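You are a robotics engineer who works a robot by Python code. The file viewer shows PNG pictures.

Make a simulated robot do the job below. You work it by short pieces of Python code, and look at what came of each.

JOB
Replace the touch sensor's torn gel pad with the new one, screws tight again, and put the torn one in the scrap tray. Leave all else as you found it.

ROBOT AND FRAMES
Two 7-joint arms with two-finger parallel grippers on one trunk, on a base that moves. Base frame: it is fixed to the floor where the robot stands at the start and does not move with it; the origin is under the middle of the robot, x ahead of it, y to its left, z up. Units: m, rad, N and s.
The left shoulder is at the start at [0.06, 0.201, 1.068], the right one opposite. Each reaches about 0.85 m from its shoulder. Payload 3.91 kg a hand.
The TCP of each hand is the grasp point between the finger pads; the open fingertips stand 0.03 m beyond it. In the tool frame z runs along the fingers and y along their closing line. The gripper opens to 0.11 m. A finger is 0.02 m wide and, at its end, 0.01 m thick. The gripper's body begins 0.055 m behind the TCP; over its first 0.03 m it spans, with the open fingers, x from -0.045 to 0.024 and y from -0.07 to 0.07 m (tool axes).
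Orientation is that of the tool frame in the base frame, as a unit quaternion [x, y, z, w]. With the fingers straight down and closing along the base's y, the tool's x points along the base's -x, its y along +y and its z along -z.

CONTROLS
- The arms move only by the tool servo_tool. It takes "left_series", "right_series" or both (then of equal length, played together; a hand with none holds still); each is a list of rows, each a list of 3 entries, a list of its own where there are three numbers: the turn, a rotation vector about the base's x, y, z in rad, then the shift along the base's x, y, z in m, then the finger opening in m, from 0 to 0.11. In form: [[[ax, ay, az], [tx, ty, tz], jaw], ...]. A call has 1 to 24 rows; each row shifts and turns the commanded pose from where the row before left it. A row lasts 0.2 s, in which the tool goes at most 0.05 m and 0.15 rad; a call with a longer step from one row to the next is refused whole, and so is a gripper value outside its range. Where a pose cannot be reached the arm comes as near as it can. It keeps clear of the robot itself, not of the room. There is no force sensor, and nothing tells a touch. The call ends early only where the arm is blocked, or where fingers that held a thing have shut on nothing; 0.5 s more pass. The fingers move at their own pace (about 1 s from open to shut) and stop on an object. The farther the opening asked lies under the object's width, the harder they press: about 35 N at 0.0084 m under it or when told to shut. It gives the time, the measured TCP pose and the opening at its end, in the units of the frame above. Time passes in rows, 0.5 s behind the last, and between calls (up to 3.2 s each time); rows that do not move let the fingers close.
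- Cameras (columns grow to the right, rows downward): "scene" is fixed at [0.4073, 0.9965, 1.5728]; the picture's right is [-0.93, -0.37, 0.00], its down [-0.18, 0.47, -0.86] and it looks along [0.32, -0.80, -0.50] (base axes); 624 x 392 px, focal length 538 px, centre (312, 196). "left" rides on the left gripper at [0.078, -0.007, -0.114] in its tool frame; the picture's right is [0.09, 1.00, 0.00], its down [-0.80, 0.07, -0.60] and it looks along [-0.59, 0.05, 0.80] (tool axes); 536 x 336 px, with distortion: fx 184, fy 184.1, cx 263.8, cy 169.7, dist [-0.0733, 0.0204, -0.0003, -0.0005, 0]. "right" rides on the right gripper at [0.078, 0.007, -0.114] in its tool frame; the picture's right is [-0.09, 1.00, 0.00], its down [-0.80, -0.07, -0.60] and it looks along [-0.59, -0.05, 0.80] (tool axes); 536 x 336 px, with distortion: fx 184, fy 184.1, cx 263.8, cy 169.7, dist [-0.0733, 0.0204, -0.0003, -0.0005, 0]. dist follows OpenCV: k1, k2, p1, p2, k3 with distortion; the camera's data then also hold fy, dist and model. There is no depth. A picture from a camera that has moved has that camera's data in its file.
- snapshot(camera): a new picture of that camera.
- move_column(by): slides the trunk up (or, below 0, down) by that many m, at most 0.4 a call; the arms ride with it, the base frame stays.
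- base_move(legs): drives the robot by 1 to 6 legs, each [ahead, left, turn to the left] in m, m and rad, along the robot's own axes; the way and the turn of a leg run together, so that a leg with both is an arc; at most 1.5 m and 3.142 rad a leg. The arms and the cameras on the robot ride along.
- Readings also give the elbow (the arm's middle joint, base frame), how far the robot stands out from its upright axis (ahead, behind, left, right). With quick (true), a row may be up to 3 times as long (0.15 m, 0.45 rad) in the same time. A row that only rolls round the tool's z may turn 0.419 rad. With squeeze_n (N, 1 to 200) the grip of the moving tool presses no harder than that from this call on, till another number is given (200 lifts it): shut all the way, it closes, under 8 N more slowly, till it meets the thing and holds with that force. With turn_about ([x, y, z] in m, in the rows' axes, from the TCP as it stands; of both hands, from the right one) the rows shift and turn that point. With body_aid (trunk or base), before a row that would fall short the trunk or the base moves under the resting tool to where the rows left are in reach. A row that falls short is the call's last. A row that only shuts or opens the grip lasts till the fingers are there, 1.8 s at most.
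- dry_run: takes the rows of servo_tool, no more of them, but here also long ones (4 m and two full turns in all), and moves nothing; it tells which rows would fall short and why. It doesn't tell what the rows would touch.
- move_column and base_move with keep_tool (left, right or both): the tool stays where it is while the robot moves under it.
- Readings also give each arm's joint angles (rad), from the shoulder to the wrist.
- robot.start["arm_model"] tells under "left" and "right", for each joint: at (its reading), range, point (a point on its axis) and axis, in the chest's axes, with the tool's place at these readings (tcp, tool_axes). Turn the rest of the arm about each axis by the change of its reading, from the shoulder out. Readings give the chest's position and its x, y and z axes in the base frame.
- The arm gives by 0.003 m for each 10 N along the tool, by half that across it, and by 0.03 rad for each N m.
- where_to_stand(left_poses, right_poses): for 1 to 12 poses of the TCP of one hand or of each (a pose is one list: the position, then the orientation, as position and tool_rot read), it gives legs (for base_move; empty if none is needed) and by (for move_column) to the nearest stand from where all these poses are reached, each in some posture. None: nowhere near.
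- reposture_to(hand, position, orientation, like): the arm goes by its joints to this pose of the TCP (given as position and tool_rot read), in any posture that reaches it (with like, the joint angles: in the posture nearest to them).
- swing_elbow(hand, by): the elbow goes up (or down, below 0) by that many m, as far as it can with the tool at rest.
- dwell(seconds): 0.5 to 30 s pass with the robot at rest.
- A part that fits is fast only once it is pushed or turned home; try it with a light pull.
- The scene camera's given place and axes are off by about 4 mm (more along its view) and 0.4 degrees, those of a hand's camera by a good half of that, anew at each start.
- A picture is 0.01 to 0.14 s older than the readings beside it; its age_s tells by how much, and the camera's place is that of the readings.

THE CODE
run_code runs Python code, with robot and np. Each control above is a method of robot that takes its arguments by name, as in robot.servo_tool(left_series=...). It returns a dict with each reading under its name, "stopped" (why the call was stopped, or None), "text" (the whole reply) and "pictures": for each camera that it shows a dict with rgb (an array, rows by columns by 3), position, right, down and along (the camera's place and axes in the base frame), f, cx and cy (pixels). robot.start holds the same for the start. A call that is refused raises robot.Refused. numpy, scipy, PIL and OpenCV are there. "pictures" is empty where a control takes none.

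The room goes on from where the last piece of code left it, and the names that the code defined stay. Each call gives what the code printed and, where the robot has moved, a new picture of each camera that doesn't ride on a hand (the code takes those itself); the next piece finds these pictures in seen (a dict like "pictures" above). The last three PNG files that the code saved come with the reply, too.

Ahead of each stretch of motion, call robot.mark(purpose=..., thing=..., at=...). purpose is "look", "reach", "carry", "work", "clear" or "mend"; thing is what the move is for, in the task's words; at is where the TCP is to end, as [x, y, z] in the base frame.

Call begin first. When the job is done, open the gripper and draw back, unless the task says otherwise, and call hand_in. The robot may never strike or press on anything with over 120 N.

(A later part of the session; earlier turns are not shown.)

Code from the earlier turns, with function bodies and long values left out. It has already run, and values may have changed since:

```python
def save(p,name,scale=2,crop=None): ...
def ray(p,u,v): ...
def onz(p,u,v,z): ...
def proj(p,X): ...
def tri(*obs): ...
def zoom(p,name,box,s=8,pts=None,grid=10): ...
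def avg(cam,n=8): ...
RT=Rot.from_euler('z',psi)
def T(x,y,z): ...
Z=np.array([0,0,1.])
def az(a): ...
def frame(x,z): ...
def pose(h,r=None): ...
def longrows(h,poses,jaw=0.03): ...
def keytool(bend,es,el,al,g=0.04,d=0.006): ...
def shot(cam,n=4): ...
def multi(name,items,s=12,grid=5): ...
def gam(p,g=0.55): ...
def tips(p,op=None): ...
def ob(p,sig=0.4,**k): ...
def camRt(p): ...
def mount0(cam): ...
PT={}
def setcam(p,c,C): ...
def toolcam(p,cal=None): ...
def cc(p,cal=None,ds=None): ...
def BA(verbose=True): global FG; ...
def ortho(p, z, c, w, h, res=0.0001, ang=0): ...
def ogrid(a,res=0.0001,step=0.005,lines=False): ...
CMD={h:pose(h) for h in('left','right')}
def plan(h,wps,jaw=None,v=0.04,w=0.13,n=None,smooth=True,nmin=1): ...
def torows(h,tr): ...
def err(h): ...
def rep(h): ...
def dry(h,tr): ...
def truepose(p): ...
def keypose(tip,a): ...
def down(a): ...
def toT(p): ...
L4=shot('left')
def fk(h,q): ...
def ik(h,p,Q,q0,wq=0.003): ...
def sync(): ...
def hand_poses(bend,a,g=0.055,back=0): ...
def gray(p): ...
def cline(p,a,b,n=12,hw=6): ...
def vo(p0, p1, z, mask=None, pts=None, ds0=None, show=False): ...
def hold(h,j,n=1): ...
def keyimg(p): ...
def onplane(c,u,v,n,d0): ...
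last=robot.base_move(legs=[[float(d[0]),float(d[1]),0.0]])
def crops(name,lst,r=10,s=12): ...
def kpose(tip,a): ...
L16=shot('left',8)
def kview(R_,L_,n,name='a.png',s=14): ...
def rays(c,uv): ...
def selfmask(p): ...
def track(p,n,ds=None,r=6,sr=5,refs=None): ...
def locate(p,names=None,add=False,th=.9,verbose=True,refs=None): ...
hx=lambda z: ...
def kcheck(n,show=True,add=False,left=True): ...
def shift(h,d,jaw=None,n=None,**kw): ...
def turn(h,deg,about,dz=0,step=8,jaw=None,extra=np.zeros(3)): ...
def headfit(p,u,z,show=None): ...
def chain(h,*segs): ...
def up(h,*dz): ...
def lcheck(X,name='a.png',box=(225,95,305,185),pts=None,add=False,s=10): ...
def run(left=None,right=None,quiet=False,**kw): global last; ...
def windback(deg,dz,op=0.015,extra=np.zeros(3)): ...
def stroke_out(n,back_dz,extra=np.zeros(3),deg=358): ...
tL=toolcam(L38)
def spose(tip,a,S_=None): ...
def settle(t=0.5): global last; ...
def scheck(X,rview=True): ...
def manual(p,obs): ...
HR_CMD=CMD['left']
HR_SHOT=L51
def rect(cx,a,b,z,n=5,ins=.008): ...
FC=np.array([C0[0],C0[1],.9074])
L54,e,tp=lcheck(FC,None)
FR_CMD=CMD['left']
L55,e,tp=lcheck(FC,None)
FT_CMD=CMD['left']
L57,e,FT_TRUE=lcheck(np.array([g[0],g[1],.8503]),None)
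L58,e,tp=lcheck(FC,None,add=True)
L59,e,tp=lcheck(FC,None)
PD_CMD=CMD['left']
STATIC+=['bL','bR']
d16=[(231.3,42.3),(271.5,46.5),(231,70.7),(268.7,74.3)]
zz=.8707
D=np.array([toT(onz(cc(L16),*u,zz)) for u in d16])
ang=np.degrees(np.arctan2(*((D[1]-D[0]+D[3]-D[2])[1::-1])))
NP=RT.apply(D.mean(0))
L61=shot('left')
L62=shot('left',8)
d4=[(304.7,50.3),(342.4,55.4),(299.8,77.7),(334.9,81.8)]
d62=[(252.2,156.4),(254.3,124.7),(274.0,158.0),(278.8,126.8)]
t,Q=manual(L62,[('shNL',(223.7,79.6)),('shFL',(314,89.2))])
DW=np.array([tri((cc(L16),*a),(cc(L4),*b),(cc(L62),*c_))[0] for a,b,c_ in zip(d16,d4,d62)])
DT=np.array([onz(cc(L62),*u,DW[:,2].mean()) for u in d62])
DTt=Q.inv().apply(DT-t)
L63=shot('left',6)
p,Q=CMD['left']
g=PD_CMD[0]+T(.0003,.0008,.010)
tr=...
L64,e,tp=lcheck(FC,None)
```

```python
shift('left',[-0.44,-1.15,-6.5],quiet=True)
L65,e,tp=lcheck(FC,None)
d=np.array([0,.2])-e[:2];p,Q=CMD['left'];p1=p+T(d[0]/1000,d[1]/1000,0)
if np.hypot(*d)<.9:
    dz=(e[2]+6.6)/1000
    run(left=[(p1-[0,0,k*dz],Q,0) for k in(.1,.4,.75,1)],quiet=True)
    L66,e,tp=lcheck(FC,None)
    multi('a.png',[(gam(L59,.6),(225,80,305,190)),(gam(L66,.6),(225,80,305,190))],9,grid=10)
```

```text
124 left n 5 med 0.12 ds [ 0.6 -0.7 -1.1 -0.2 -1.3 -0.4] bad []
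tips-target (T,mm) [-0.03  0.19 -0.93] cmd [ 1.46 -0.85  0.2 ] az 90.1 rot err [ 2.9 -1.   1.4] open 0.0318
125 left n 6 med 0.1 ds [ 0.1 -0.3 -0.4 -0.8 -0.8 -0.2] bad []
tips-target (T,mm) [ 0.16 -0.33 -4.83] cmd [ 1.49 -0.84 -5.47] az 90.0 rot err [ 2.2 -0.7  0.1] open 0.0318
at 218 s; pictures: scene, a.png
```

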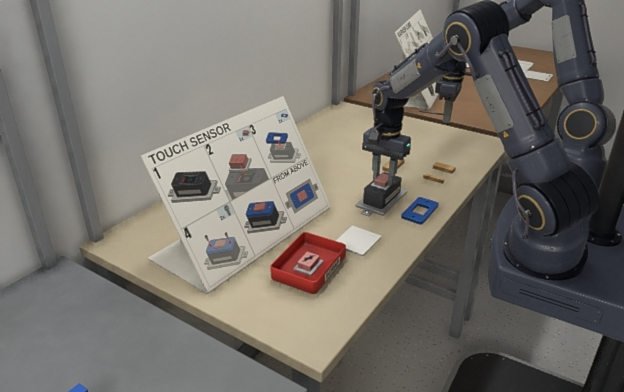

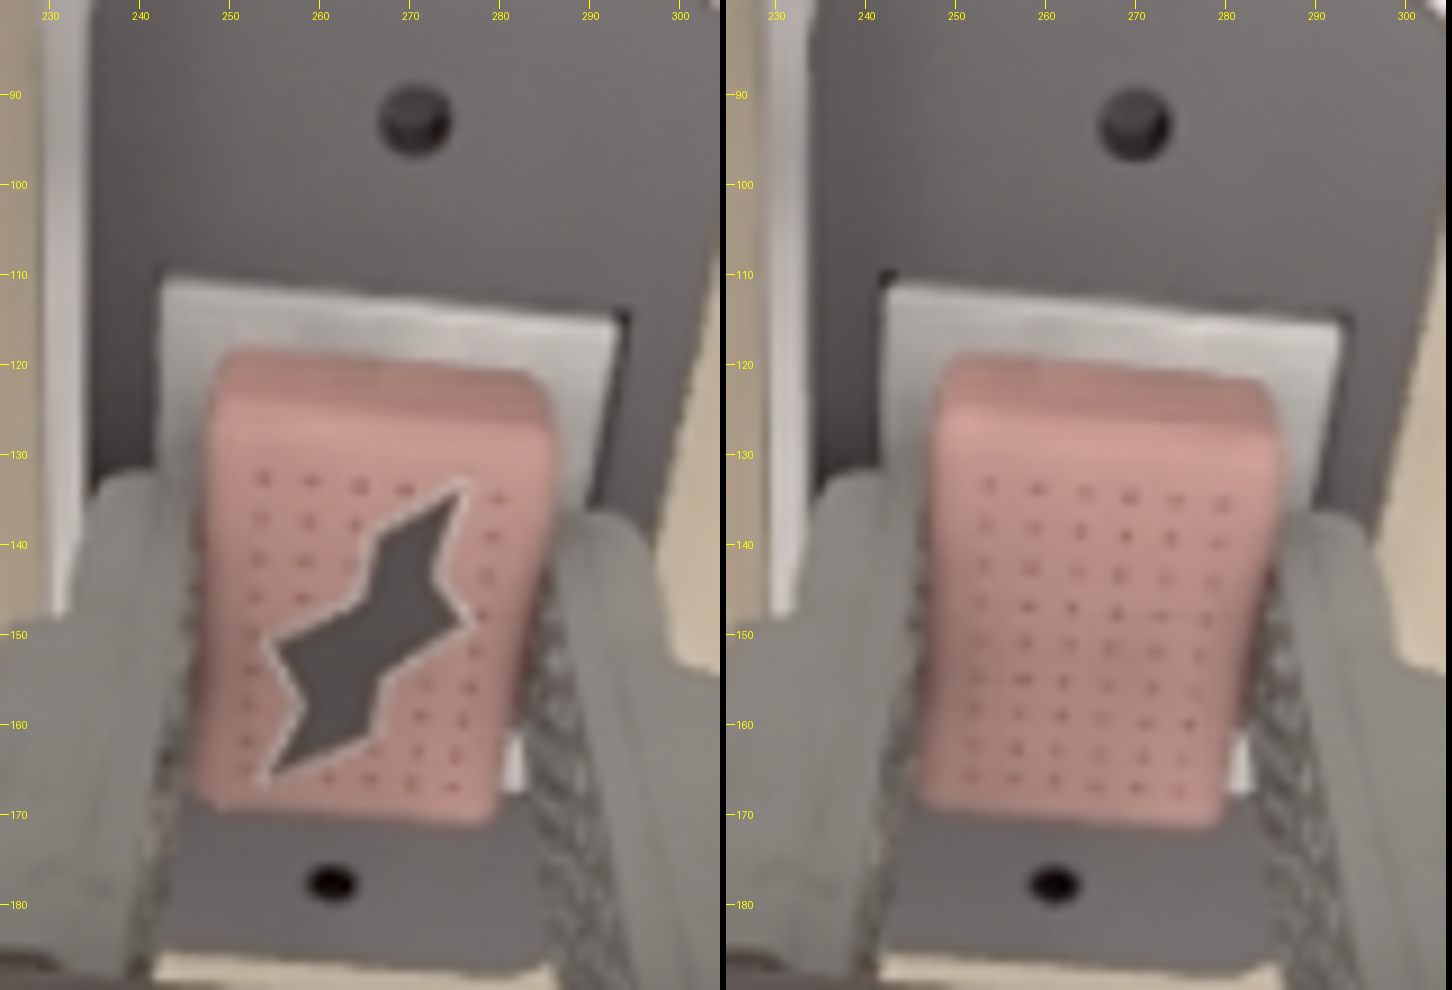

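```python
run(left=hold('left',0.07),quiet=True);L67,e,tp=lcheck(FC,None)
robot.mark(purpose='reach',thing='blue frame',at=FT_CMD[0].tolist())
p,Q=CMD['left'];g,Qg=FT_CMD
tr=plan('left',[(p+[0,0,.022],Q),(p+T(-.02,0,.03),Q),(p+T(-.085,0,.024),Q),(g+[0,0,.035],Qg),(g+[0,0,.001],Qg)],v=0.025)
run(left=tr)
L68,e,tp=lcheck(np.array([g[0],g[1],.8503]),None)
multi('a.png',[(gam(L57,.7),(215,65,470,205)),(gam(L68,.7),(215,65,470,205))],5,grid=10)
```

```text
126 left n 6 med 0.1 ds [ 0.8  1.   0.9 -0.1 -1.2 -1.3] bad []
tips-target (T,mm) [ 0.77 -1.54 -5.17] cmd [ 1.49 -0.84 -5.47] az 89.9 rot err [-2.7 -1.5 -1. ] open 0.0699
left t 220.7 [ 0.573  -0.171   0.8851] err mm [-2.3  2.  -0.2] mrad [-2.8  0.3  0.2] open 0.0699 q [-0.716, 0.75, -0.267, 2.018, -0.227, 0.569, -0.908]
127 left n 5 med 0.25 ds [-0.4 -0.6  0.3  1.3 -2.   0.6] bad []
tips-target (T,mm) [-2.93  0.75  5.09] cmd [0. 0. 5.] az 90.0 rot err [-1.1 -2.   0.8] open 0.0699
at 221 s; pictures: scene, a.png
```

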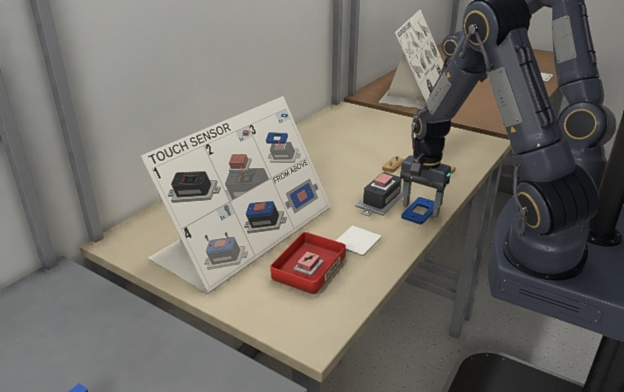

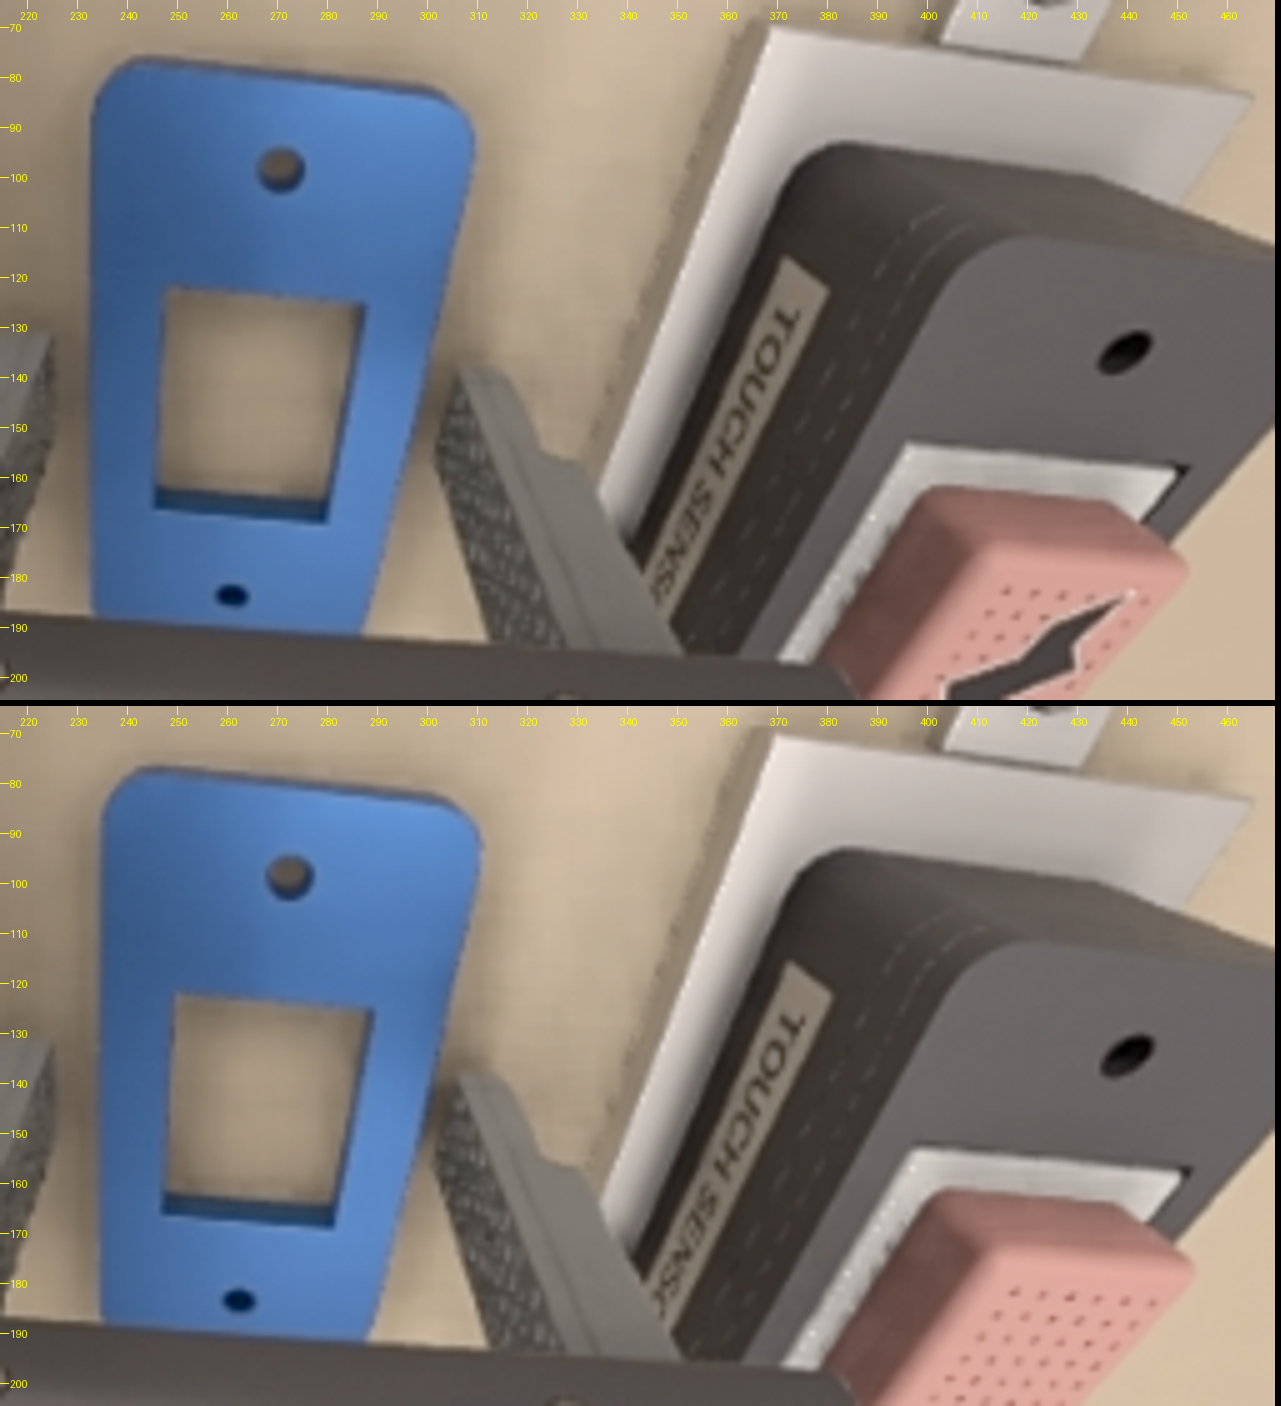

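```python
p,Q=CMD['left'];p1=p+T(.0016,0,-.0012)
run(left=[(p1,Q,.07),(p1,Q,0.0)],squeeze_n=12,quiet=True);assert .05<last['left_opening']<.06
robot.mark(purpose='carry',thing='blue frame onto the sensor',at=FR_CMD[0].tolist())
p,Q=CMD['left'];g=FC+T(.0015,-.0008,.046)
tr=plan('left',[(p+[0,0,.04],Q),(p+T(.02,0,.071),Q),(g+T(-.025,0,.007),Q),(g,Q)],v=0.028)
run(left=tr);settle()
STATIC=[k for k in STATIC if k not in('bL','bR')]
def blob(p,u,r=7):
    b=p['rgb'][...,2].astype(float)-.0*p['rgb'][...,0];u=np.array(u,float)
    for i in range(3):
        c=u.round().astype(int);w=b[c[1]-r:c[1]+r+1,c[0]-r:c[0]+r+1];bg=np.median(np.r_[w[0],w[:,0],w[:,-1]]);m=np.clip((bg*.85-w)/(bg*.35),0,1)
        jj,ii=np.meshgrid(np.arange(-r,r+1),np.arange(-r,r+1));u=c+[(m*jj).sum()/m.sum(),(m*ii).sum()/m.sum()]
    return u
def fcheck():
    L_,e,(t,Q)=lcheck(FC,None);tL=toolcam(L_);a,b=blob(L_,(270,99)),blob(L_,(260.5,184),4)
    zs=np.linspace(.02,.03,101);ds=[abs(np.linalg.norm(onplane(tL,*a,Z,z)-onplane(tL,*b,Z,z))-.086) for z in zs];z=zs[np.argmin(ds)]
    A,B=onplane(tL,*a,Z,z),onplane(tL,*b,Z,z);print('holes px',a,b,'tool',A,B)
    eA,eB=toT(t+Q.apply(A)-[*PT['sL'][:2],.9074])*1000,toT(t+Q.apply(B)-[*PT['sR'][:2],.9074])*1000;print('hole errs',eA.round(2),eB.round(2))
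    return L_,eA,eB
print(blob(L54,(270,99)),blob(L54,(260.5,184),4))
L69,eA,eB=fcheck()
multi('a.png',[(gam(L55,.8),(215,55,320,205)),(gam(L69,.8),(215,55,320,205))],7,grid=10)
```

```text
left t 224.5 [ 0.6776 -0.1972  0.9519] err mm [-3.  -0.4 -1.5] mrad [-0.3 -2.8  0.2] open 0.0581 q [-0.613, 0.778, -0.244, 1.588, -0.183, 0.939, -1.072]
[270.4234  98.959 ] [260.5905 184.7991]
128 left n 4 med 0.06 ds [ 1.  -0.8 -0.5 -0.3 -0.3  0.4] bad []
tips-target (T,mm) [-0.37 -1.71 14.47] cmd [ 1.5 -0.8 16. ] az 90.0 rot err [ 1.6 -4.5  0.7] open 0.0581
holes px [269.9828  99.0367] [260.8614 184.6576] tool [0.0411 0.0001 0.026 ] [-0.0449  0.      0.026 ]
hole errs [-0.35 -3.63 18.53] [-0.26 -3.59 18.4 ]
at 225 s; pictures: scene, a.png
```

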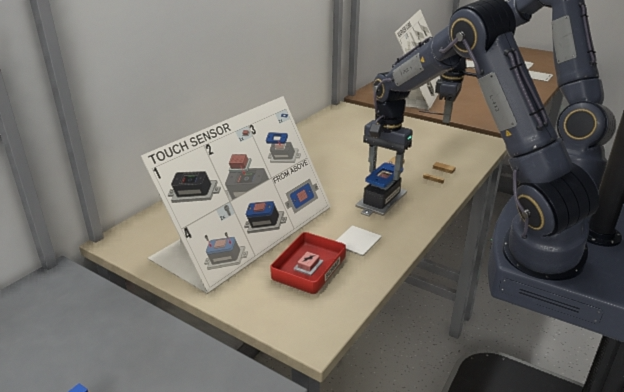

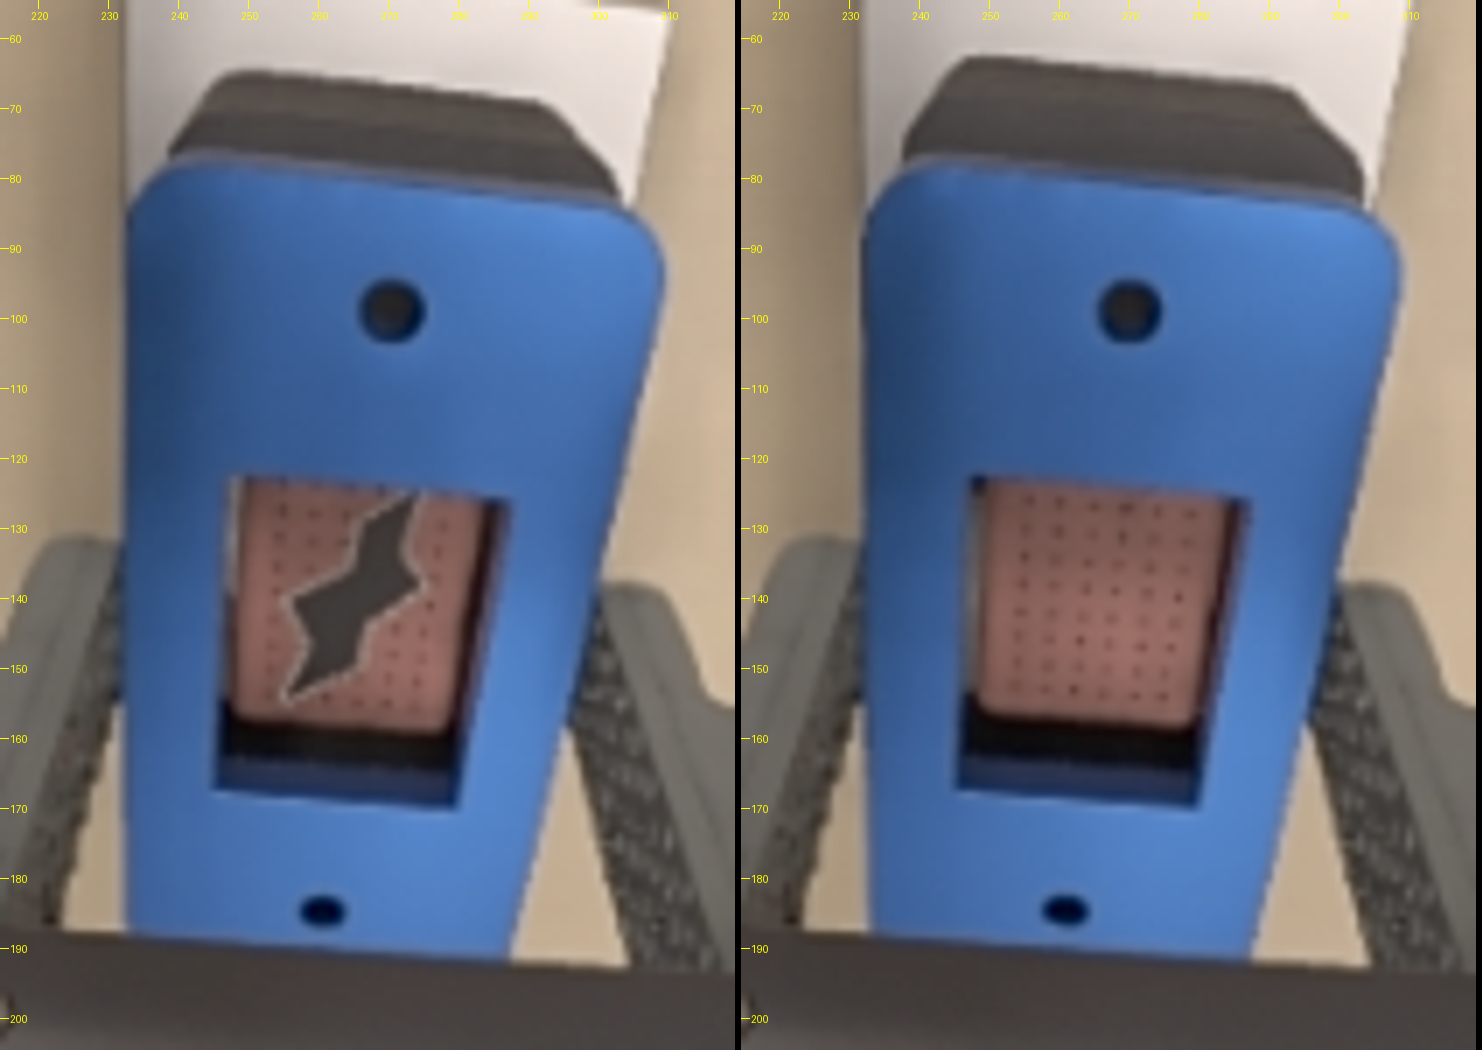

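```python
def fcheck(z=0.0249):
    L_,e,(t,Q)=lcheck(FC,None);tL=toolcam(L_);a,b=blob(L_,(270,99)),blob(L_,(260.5,184),4)
    A,B=onplane(tL,*a,Z,z),onplane(tL,*b,Z,z)
    eA,eB=toT(t+Q.apply(A)-[*PT['sL'][:2],.9074])*1000,toT(t+Q.apply(B)-[*PT['sR'][:2],.9074])*1000;print(a,b,'hole errs',eA.round(2),eB.round(2))
    return L_,eA,eB
shift('left',[0.3,3.0,-2.3],quiet=True)
L70,eA,eB=fcheck();e=(eA+eB)/2
if np.hypot(*e[:2])<1.2:
    p,Q=CMD['left'];p1=p-T(e[0]/1000,e[1]/1000,0)
    run(left=[(p1-[0,0,d],Q,0) for d in(.0004,.002,.005,.008)],quiet=True)
    L70,eA,eB=fcheck()
multi('a.png',[(gam(L54,.8),(215,55,320,205)),(gam(L70,.8),(215,55,320,205))],7,grid=10)
```

```text
129 left n 4 med 0.05 ds [ 2.2  0.2 -0.3  0.  -0.4  0.2] bad []
tips-target (T,mm) [ 0.44  2.25 13.36] cmd [ 1.8  2.2 13.7] az 90.0 rot err [ 2.  -4.5  0.5] open 0.0581
[269.9641  99.0418] [260.8636 184.6562] hole errs [ 0.39  0.62 18.54] [ 0.48  1.33 18.37]
130 left n 4 med 0.06 ds [ 1.2 -0.4 -1.  -0.3 -0.3 -0.2] bad []
tips-target (T,mm) [1.02 1.38 3.84] cmd [1.36 1.22 5.7 ] az 90.1 rot err [ 1.6 -4.4  1.6] open 0.0581
[269.9742  99.0333] [260.8629 184.6546] hole errs [ 0.93 -0.25  9.  ] [1.11 0.46 8.86]
at 227 s; pictures: scene, a.png
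```

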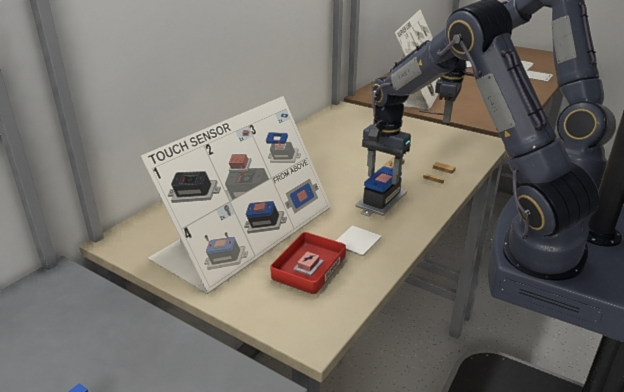

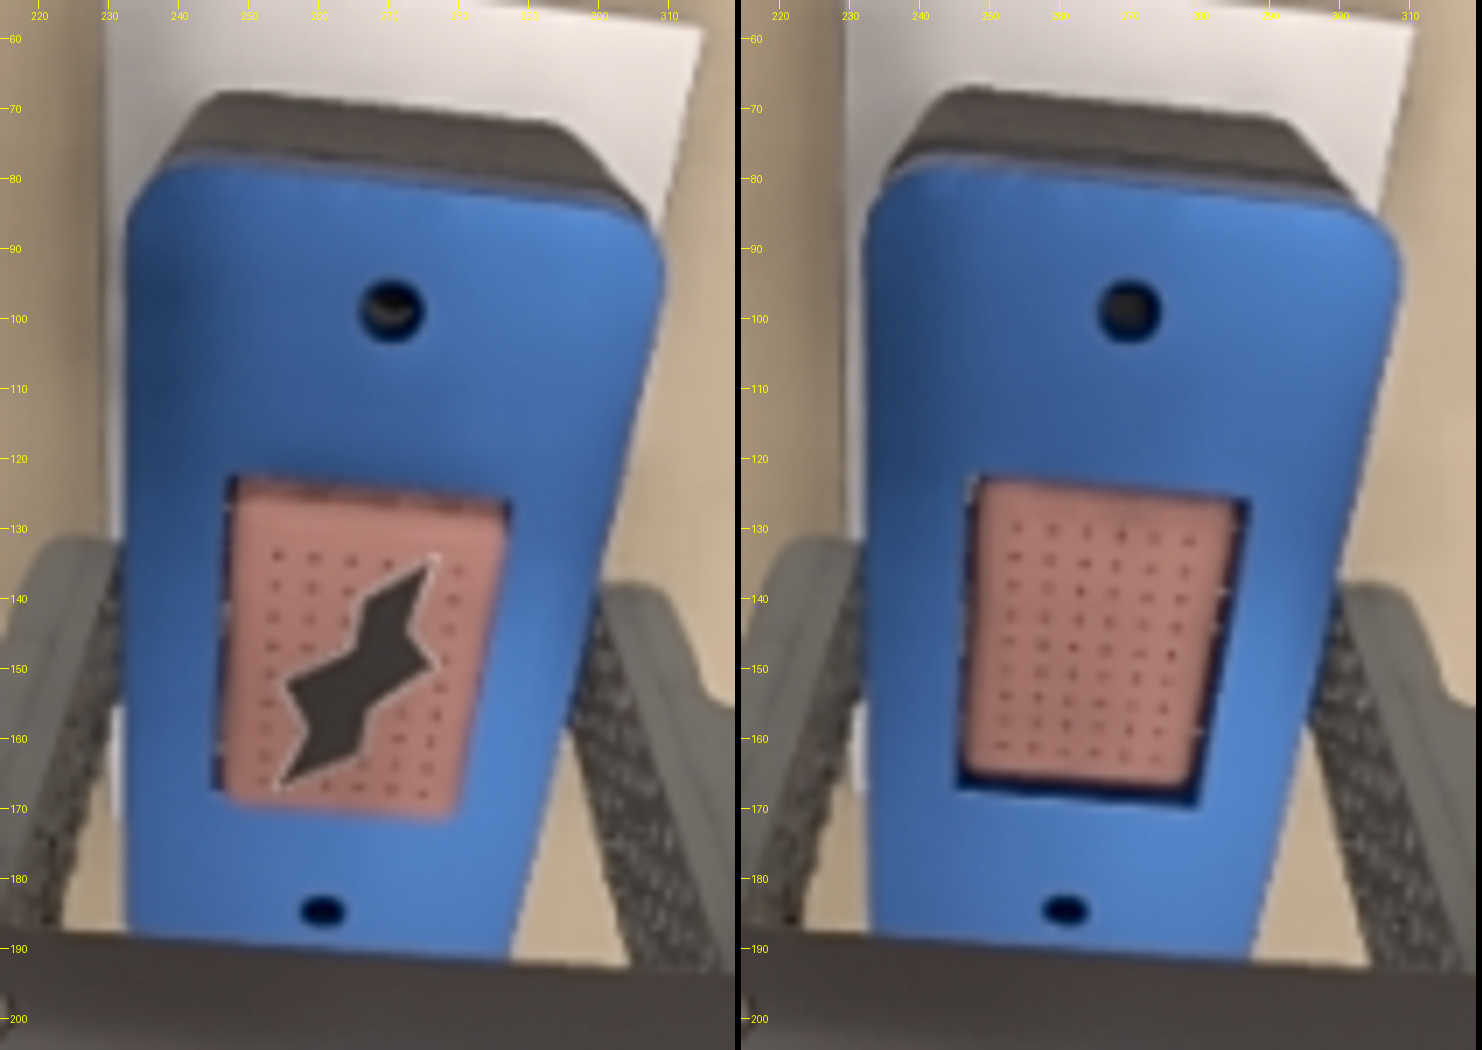

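```python
shift('left',[-0.9,-0.1,-7.4],n=3,quiet=True)
L71,eA,eB=fcheck();e=(eA+eB)/2
p,Q=CMD['left'];p1=p-T(e[0]/1000,e[1]/1000,0)
run(left=[(p1,Q,0),(p1-[0,0,(e[2]+.6)/1000],Q,0)],quiet=True)
L72,eA,eB=fcheck()
multi('a.png',[(gam(L54,.7),(215,55,320,205)),(gam(L72,.7),(215,55,320,205))],7,grid=10)
multi('b.png',[(gam(L54,.45),(260,88,281,109)),(gam(L72,.45),(260,88,281,109),proj(cc(L72),PT['bL']+.003*np.array([az(a) for a in np.arange(12)*np.pi/6])))],30)
```

```text
131 left n 4 med 0.09 ds [ 1.1 -0.5 -1.4 -0.3 -0.2 -0.4] bad []
tips-target (T,mm) [ 0.5   0.72 -3.08] cmd [ 0.46  1.12 -1.7 ] az 90.0 rot err [ 1.6 -4.4 -0.2] open 0.0581
[269.9951  99.0358] [260.8744 184.6486] hole errs [ 0.5  -0.9   2.09] [ 0.52 -0.18  1.96]
132 left n 4 med 0.08 ds [ 1.2  0.5 -0.1  0.  -0.3  0.3] bad []
tips-target (T,mm) [-0.91  0.88 -4.27] cmd [-0.05  1.66 -4.32] az 90.0 rot err [ -0.3 -10.3  -0.7] open 0.0581
[269.9947  99.0481] [260.8691 184.6512] hole errs [-0.92 -0.74  0.82] [-0.95 -0.02  0.84]
at 229 s; pictures: scene, a.png, b.png
```

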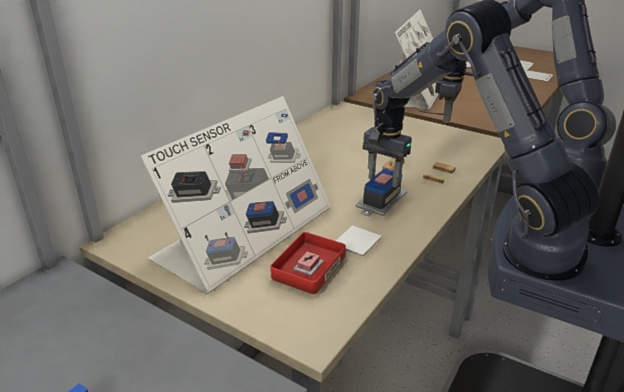

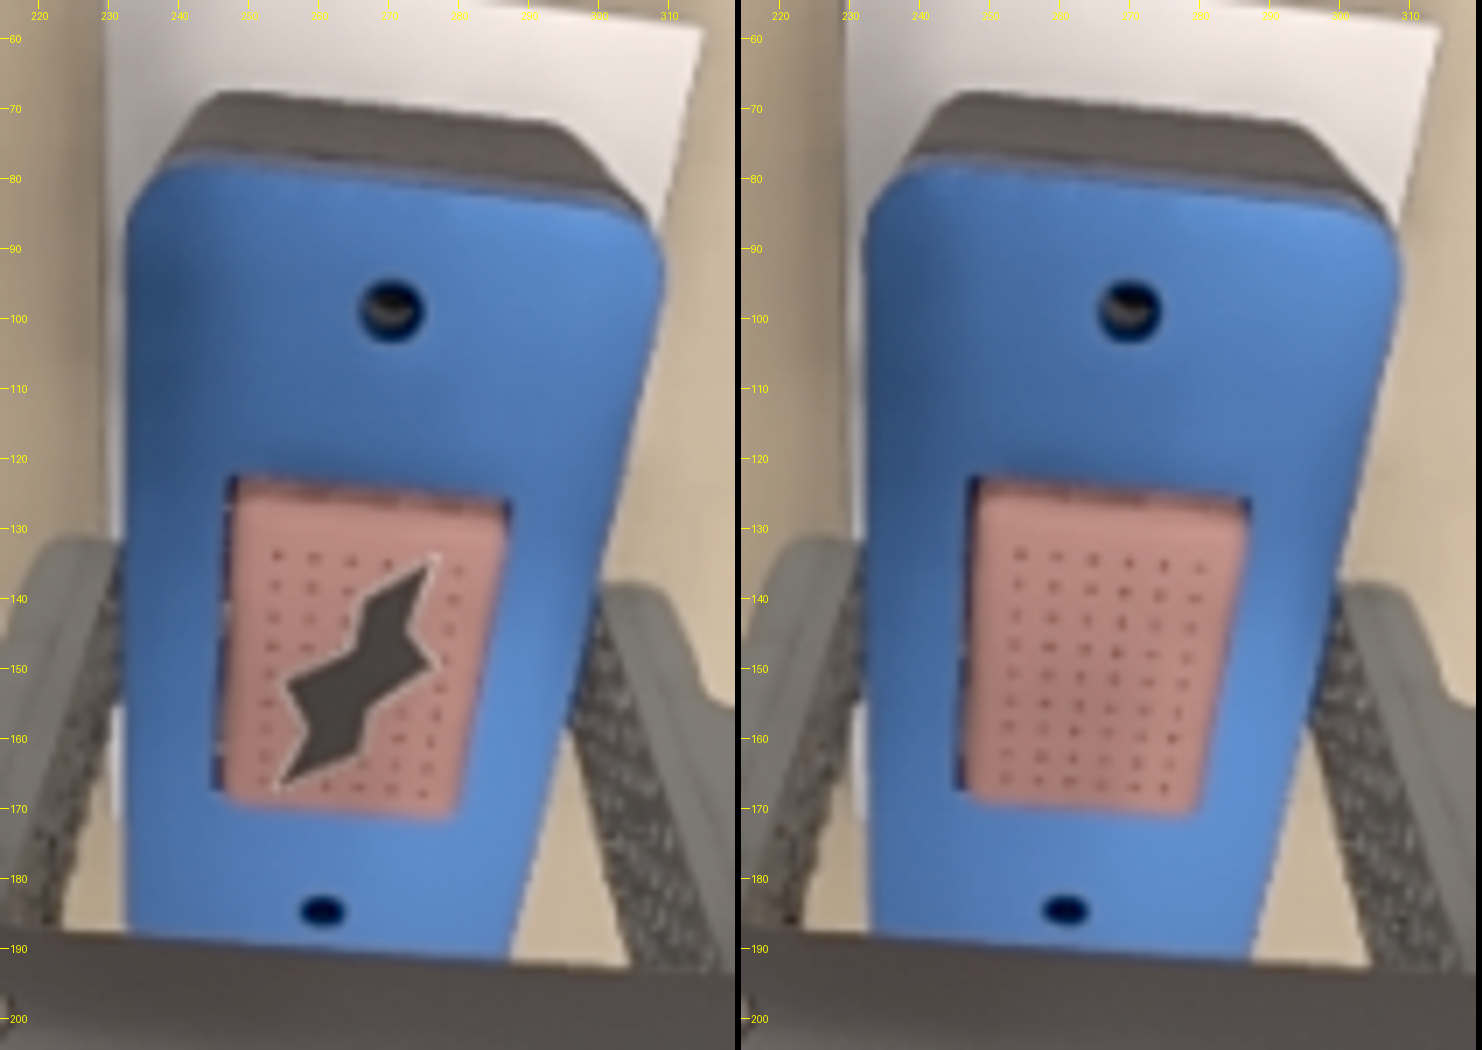

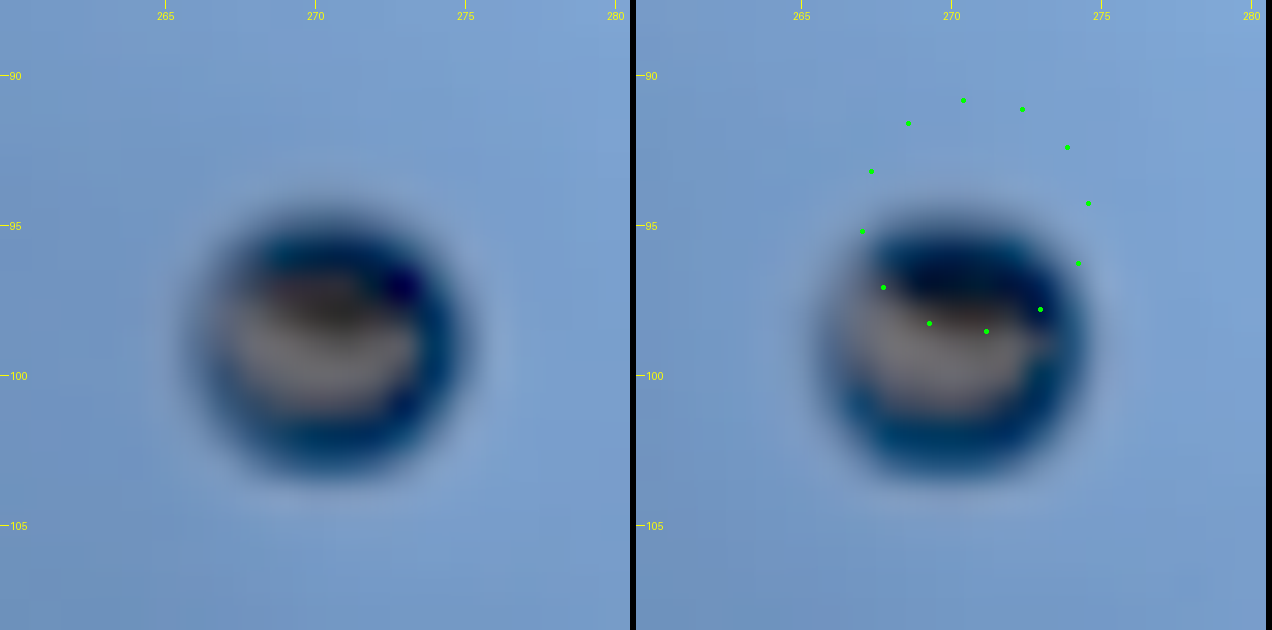

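```python
shift('left',[1.1,0.2,0.7],quiet=True)
L73,eA,eB=fcheck()
```

```text
133 left n 4 med 0.08 ds [ 1.3  0.4 -0.2  0.  -0.3  1.4] bad []
tips-target (T,mm) [-0.78  0.84 -4.48] cmd [ 1.05  1.86 -3.62] az 89.9 rot err [ 0.7 -5.9 -1.2] open 0.0581
[269.9925  99.0543] [260.859  184.6044] hole errs [-0.75 -0.79  0.65] [-0.84  0.    0.59]
at 230 s; pictures: scene
```

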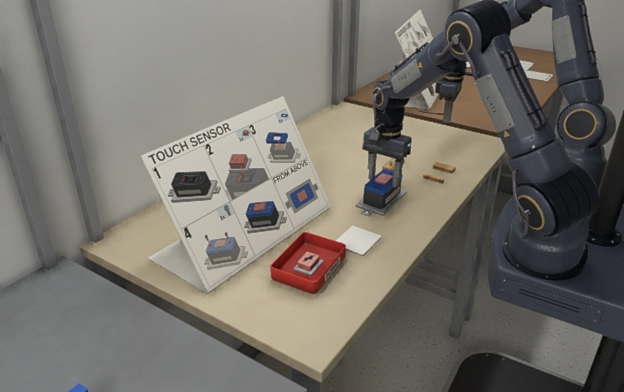

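```python
shift('left',[0.9,0.1,0.3],quiet=True)
L74,eA,eB=fcheck()
multi('b.png',[(gam(L73,.45),(260,88,281,109)),(gam(L74,.45),(260,88,281,109),proj(cc(L74),PT['bL']+.003*np.array([az(a) for a in np.arange(12)*np.pi/6])))],30)
```

```text
134 left n 4 med 0.03 ds [ 1.2  0.6 -0.2  0.1 -0.3  0.1] bad []
tips-target (T,mm) [ 0.5   1.31 -4.36] cmd [ 1.95  1.96 -3.32] az 90.0 rot err [ 1.7 -1.6  0.4] open 0.0581
[269.9656  99.0571] [260.8405 184.5809] hole errs [ 0.47 -0.33  0.81] [0.52 0.5  0.66]
at 230 s; pictures: scene, b.png
```

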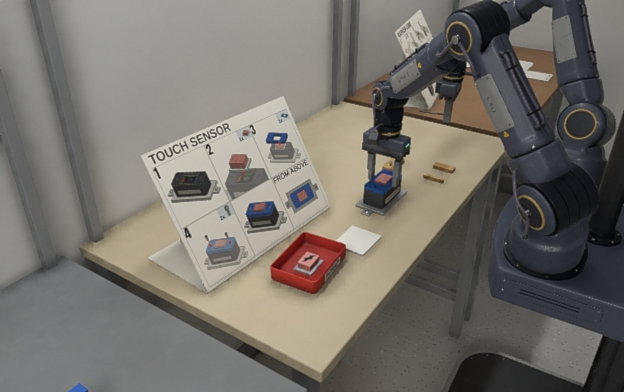

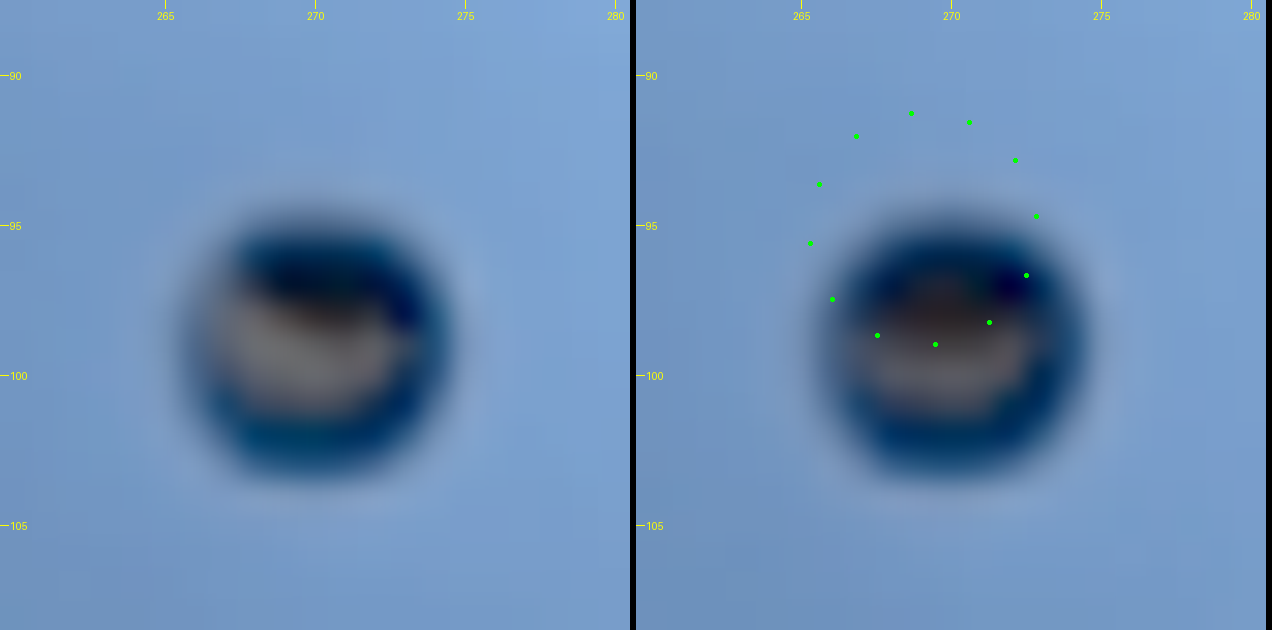

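```python
run(left=hold('left',0.07),quiet=True);L75,eA,eB=fcheck()
robot.mark(purpose='reach',thing='right screw in the block',at=HR_CMD[0].tolist())
p,Q=CMD['left'];g,Qg=HR_CMD
tr=chain('left',lambda:up('left',.012,.028),lambda:plan('left',[(T(.725,-.12,.972),down(125)),(g+T(-.006,.02,.05),down(172)),(g+[0,0,.010],Qg)],jaw=0.017))
dry('left',tr);run(left=tr,squeeze_n=20);settle()
L76=shot('left',8)
multi('a.png',[(gam(HR_SHOT,.6),(235,108,335,168)),(gam(L76,.6),(235,108,335,168))],10)
```

```text
135 left n 4 med 0.03 ds [ 0.8  0.1  0.1  0.  -0.3  0.8] bad []
tips-target (T,mm) [ 1.51  1.11 -4.24] cmd [ 1.95  1.96 -3.32] az 90.1 rot err [ 1.6 -1.5  1.1] open 0.0697
[269.2526  98.7993] [260.2777 184.1991] hole errs [ 0.9  -0.39  0.92] [0.95 0.75 0.78]
every row is in reach
left t 234.6 [ 0.6935 -0.418   0.9039] err mm [-2.7 -3.7 -1.5] mrad [ 2.  -0.2 -0.5] open 0.0168 q [-0.852, 1.417, -0.489, 0.733, 0.229, 1.265, 0.567]
at 235 s; pictures: scene, a.png
```

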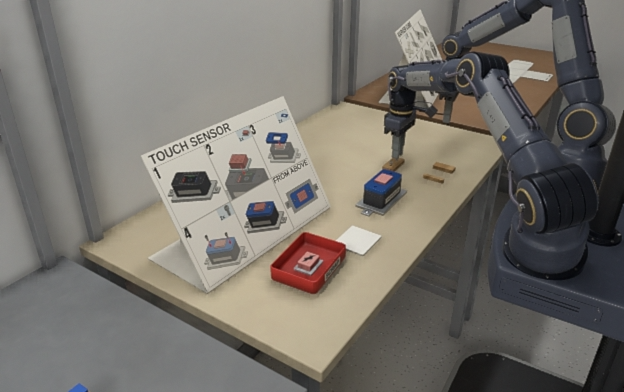

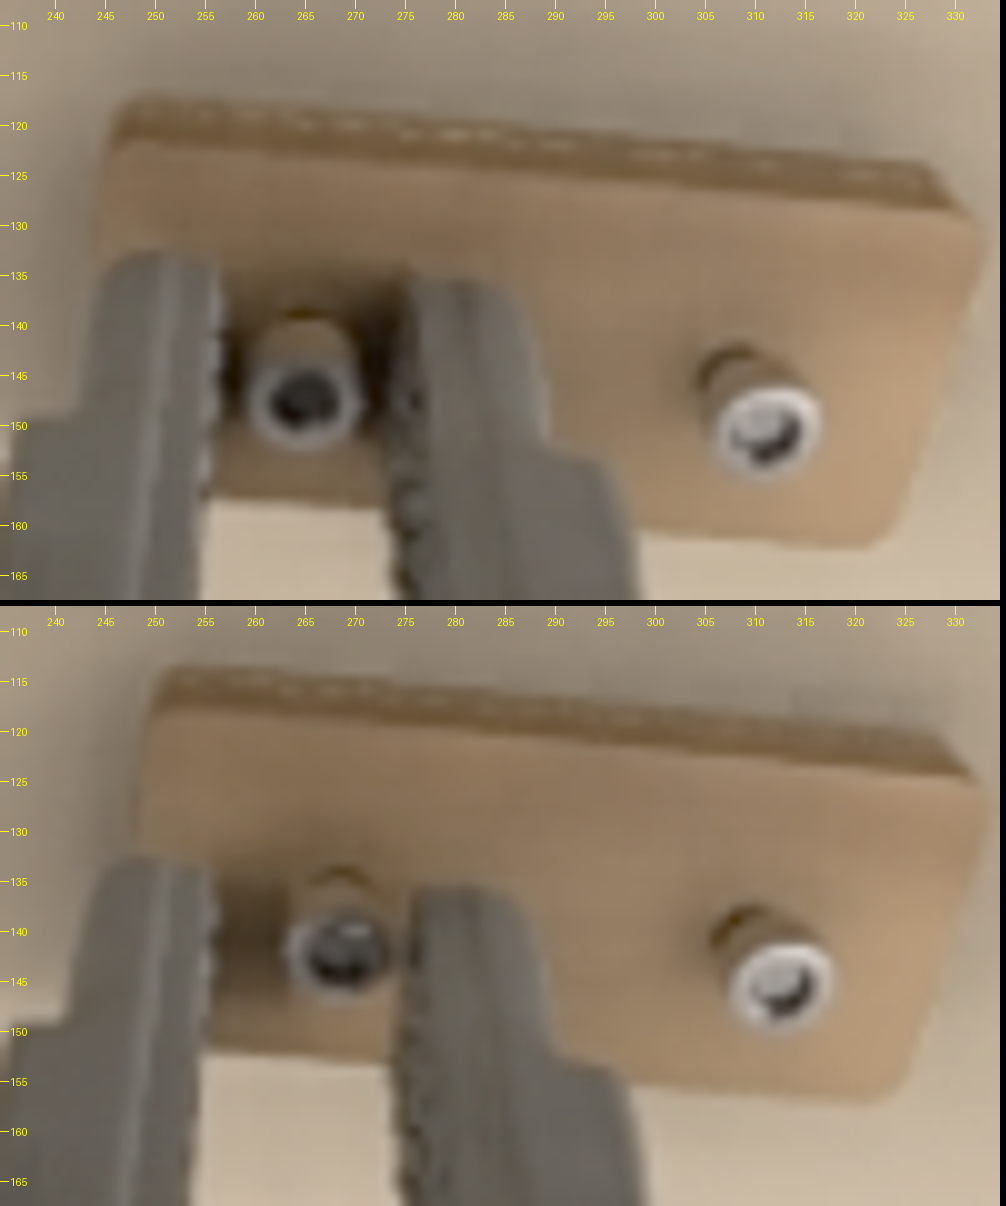

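```python
def twoheads(a,b,dist):
    zs=np.linspace(.015,.05,351);z=zs[np.argmin([abs(np.linalg.norm(onplane(tL,*a,Z,z)-onplane(tL,*b,Z,z))-dist) for z in zs])];return onplane(tL,*a,Z,z),onplane(tL,*b,Z,z)
A0=onplane(tL,265,147.6,Z,.0243);dist=np.linalg.norm(A0-onplane(tL,311.1,150.8,Z,.0243));print(A0,dist)
A,B=twoheads((268.5,141.9),(312.5,145.2),dist);print(A,B,onplane(tL,268.5,141.9,Z,.0335))
print(pose('left')[0],HR_SHOT['L'][0])
p,Q=CMD['left'];p1=p+Q.apply([0.0003,0.0031,0])
run(left=[(p1-[0,0,.001],Q,.017),(p1-[0,0,.005],Q,.017),(p1-[0,0,.009],Q,.017)])
L77=shot('left',8)
multi('a.png',[(gam(HR_SHOT,.6),(235,108,335,168)),(gam(L77,.6),(235,108,335,168),proj(tL,[0,0,.0243]))],10)
```

```text
[-0.0003  0.0002  0.0243] 0.04115780007861667
[0.0006 0.0033 0.0338] [0.001  0.0445 0.0338] [0.0008 0.0033 0.0335]
[ 0.6935 -0.4181  0.9041] [ 0.6932 -0.4142  0.894 ]
left t 236.1 [ 0.6961 -0.413   0.8945] err mm [-0.4 -1.8 -1.9] mrad [ 2.  -0.2 -2.5] open 0.0168 q [-0.845, 1.421, -0.487, 0.754, 0.227, 1.237, 0.557]
at 236 s; pictures: scene, a.png
```

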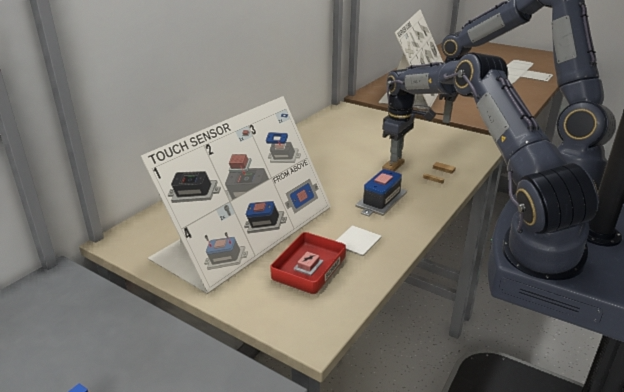

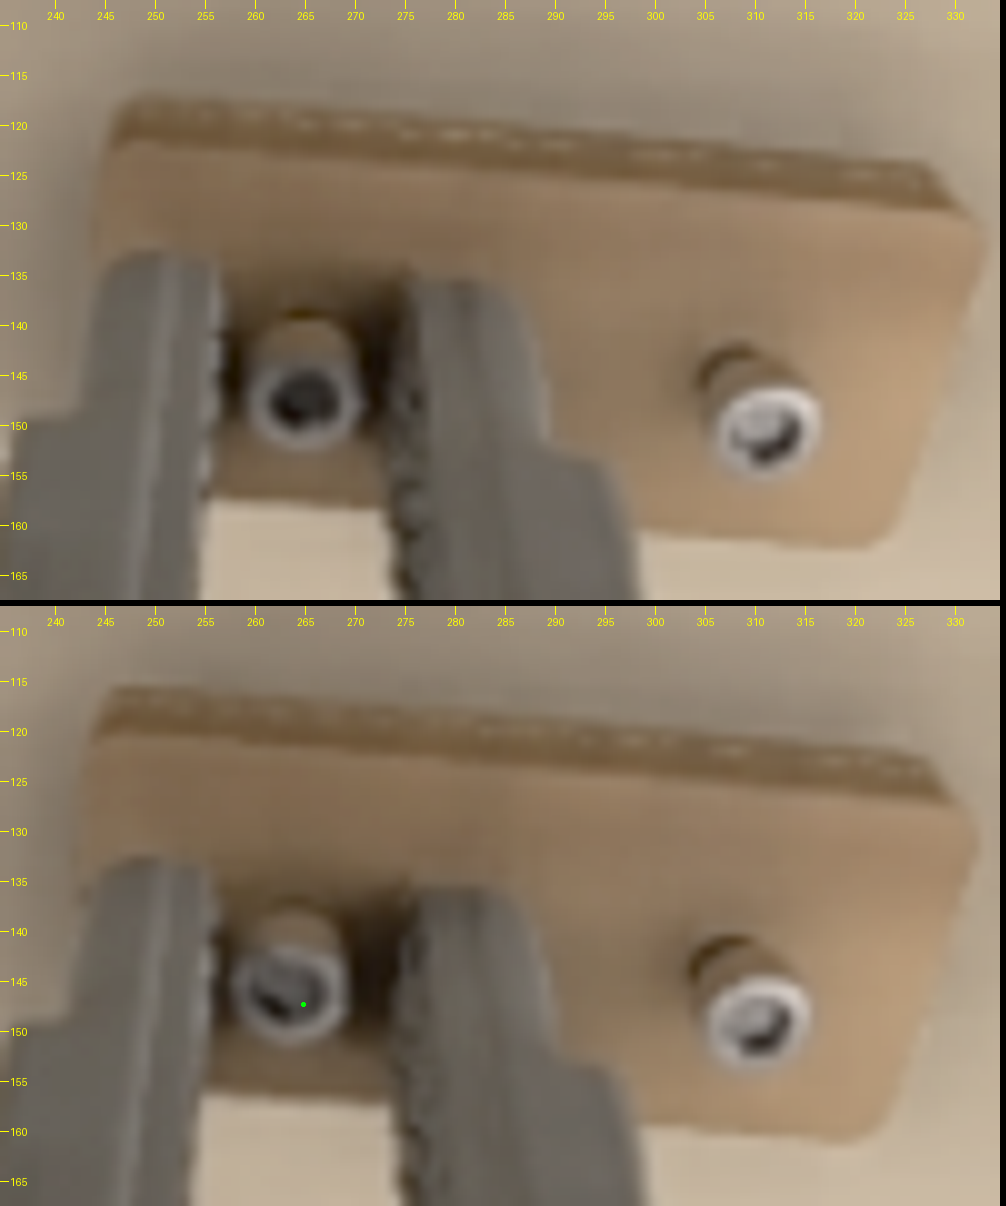

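```python
p,Q=CMD['left'];p1=p+Q.apply([0.0008,-0.0007,0])
run(left=[(p1,Q,.017),(p1,Q,0)]);L78=shot('left',8);assert .008<last['left_opening']<.0105
FH={n:np.array([*PT[n][:2],.9077]) for n in('sL','sR')}
robot.mark(purpose='carry',thing='right screw into the sensor',at=(FH['sR']+[0,0,.033]).tolist())
ST=np.array([0,0,.0415])
p,Q=CMD['left'];g=spose(FH['sR']+T(0,0,.006),356)
tr=chain('left',lambda:up('left',.006,.02),lambda:plan('left',[(p+T(-.006,.015,.058),down(205)),(T(.722,-.135,.97),down(300)),(g[0]+[0,0,.008],down(345)),g],n=22))
print(max(np.linalg.norm(r[0]) for r in torows('left',tr)));dry('left',tr)
run(left=tr);settle()
STATIC+=['hR']
L79,e,tp=scheck(FH['sR'],False)
multi('b.png',[(gam(L78,.55),(248,120,282,160))],19);save(L79,'l.png',2)
```

```text
left t 237.6 [ 0.6958 -0.4126  0.8938] err mm [ 0.2 -0.8 -2.6] mrad [ 6.2  1.4 -4.5] open 0.0088 q [-0.843, 1.424, -0.487, 0.745, 0.227, 1.248, 0.56]
0.14911550890825365
every row is in reach
left t 242.9 [ 0.6698 -0.2387  0.9532] err mm [-0.4 -0.9 -2. ] mrad [ 0.6  4.  -1.2] open 0.0088 q [-1.169, 1.213, -1.166, 1.51, 0.789, 1.175, 2.972]
139 left n 7 med 0.19 ds [ 1.2 -0.8  0.6  0.7  1.3 -1.8] bad ['r2NL']
tips-target (T,mm) [ 1.09 -1.54 15.81] cmd [ 0.   0.  17.5] az 355.7 rot err [-0.   7.4 -4.9] open 0.0088
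screw tip - hole [ 1.   -1.54  4.31]
at 243 s; pictures: scene, a.png, b.png, l.png
```

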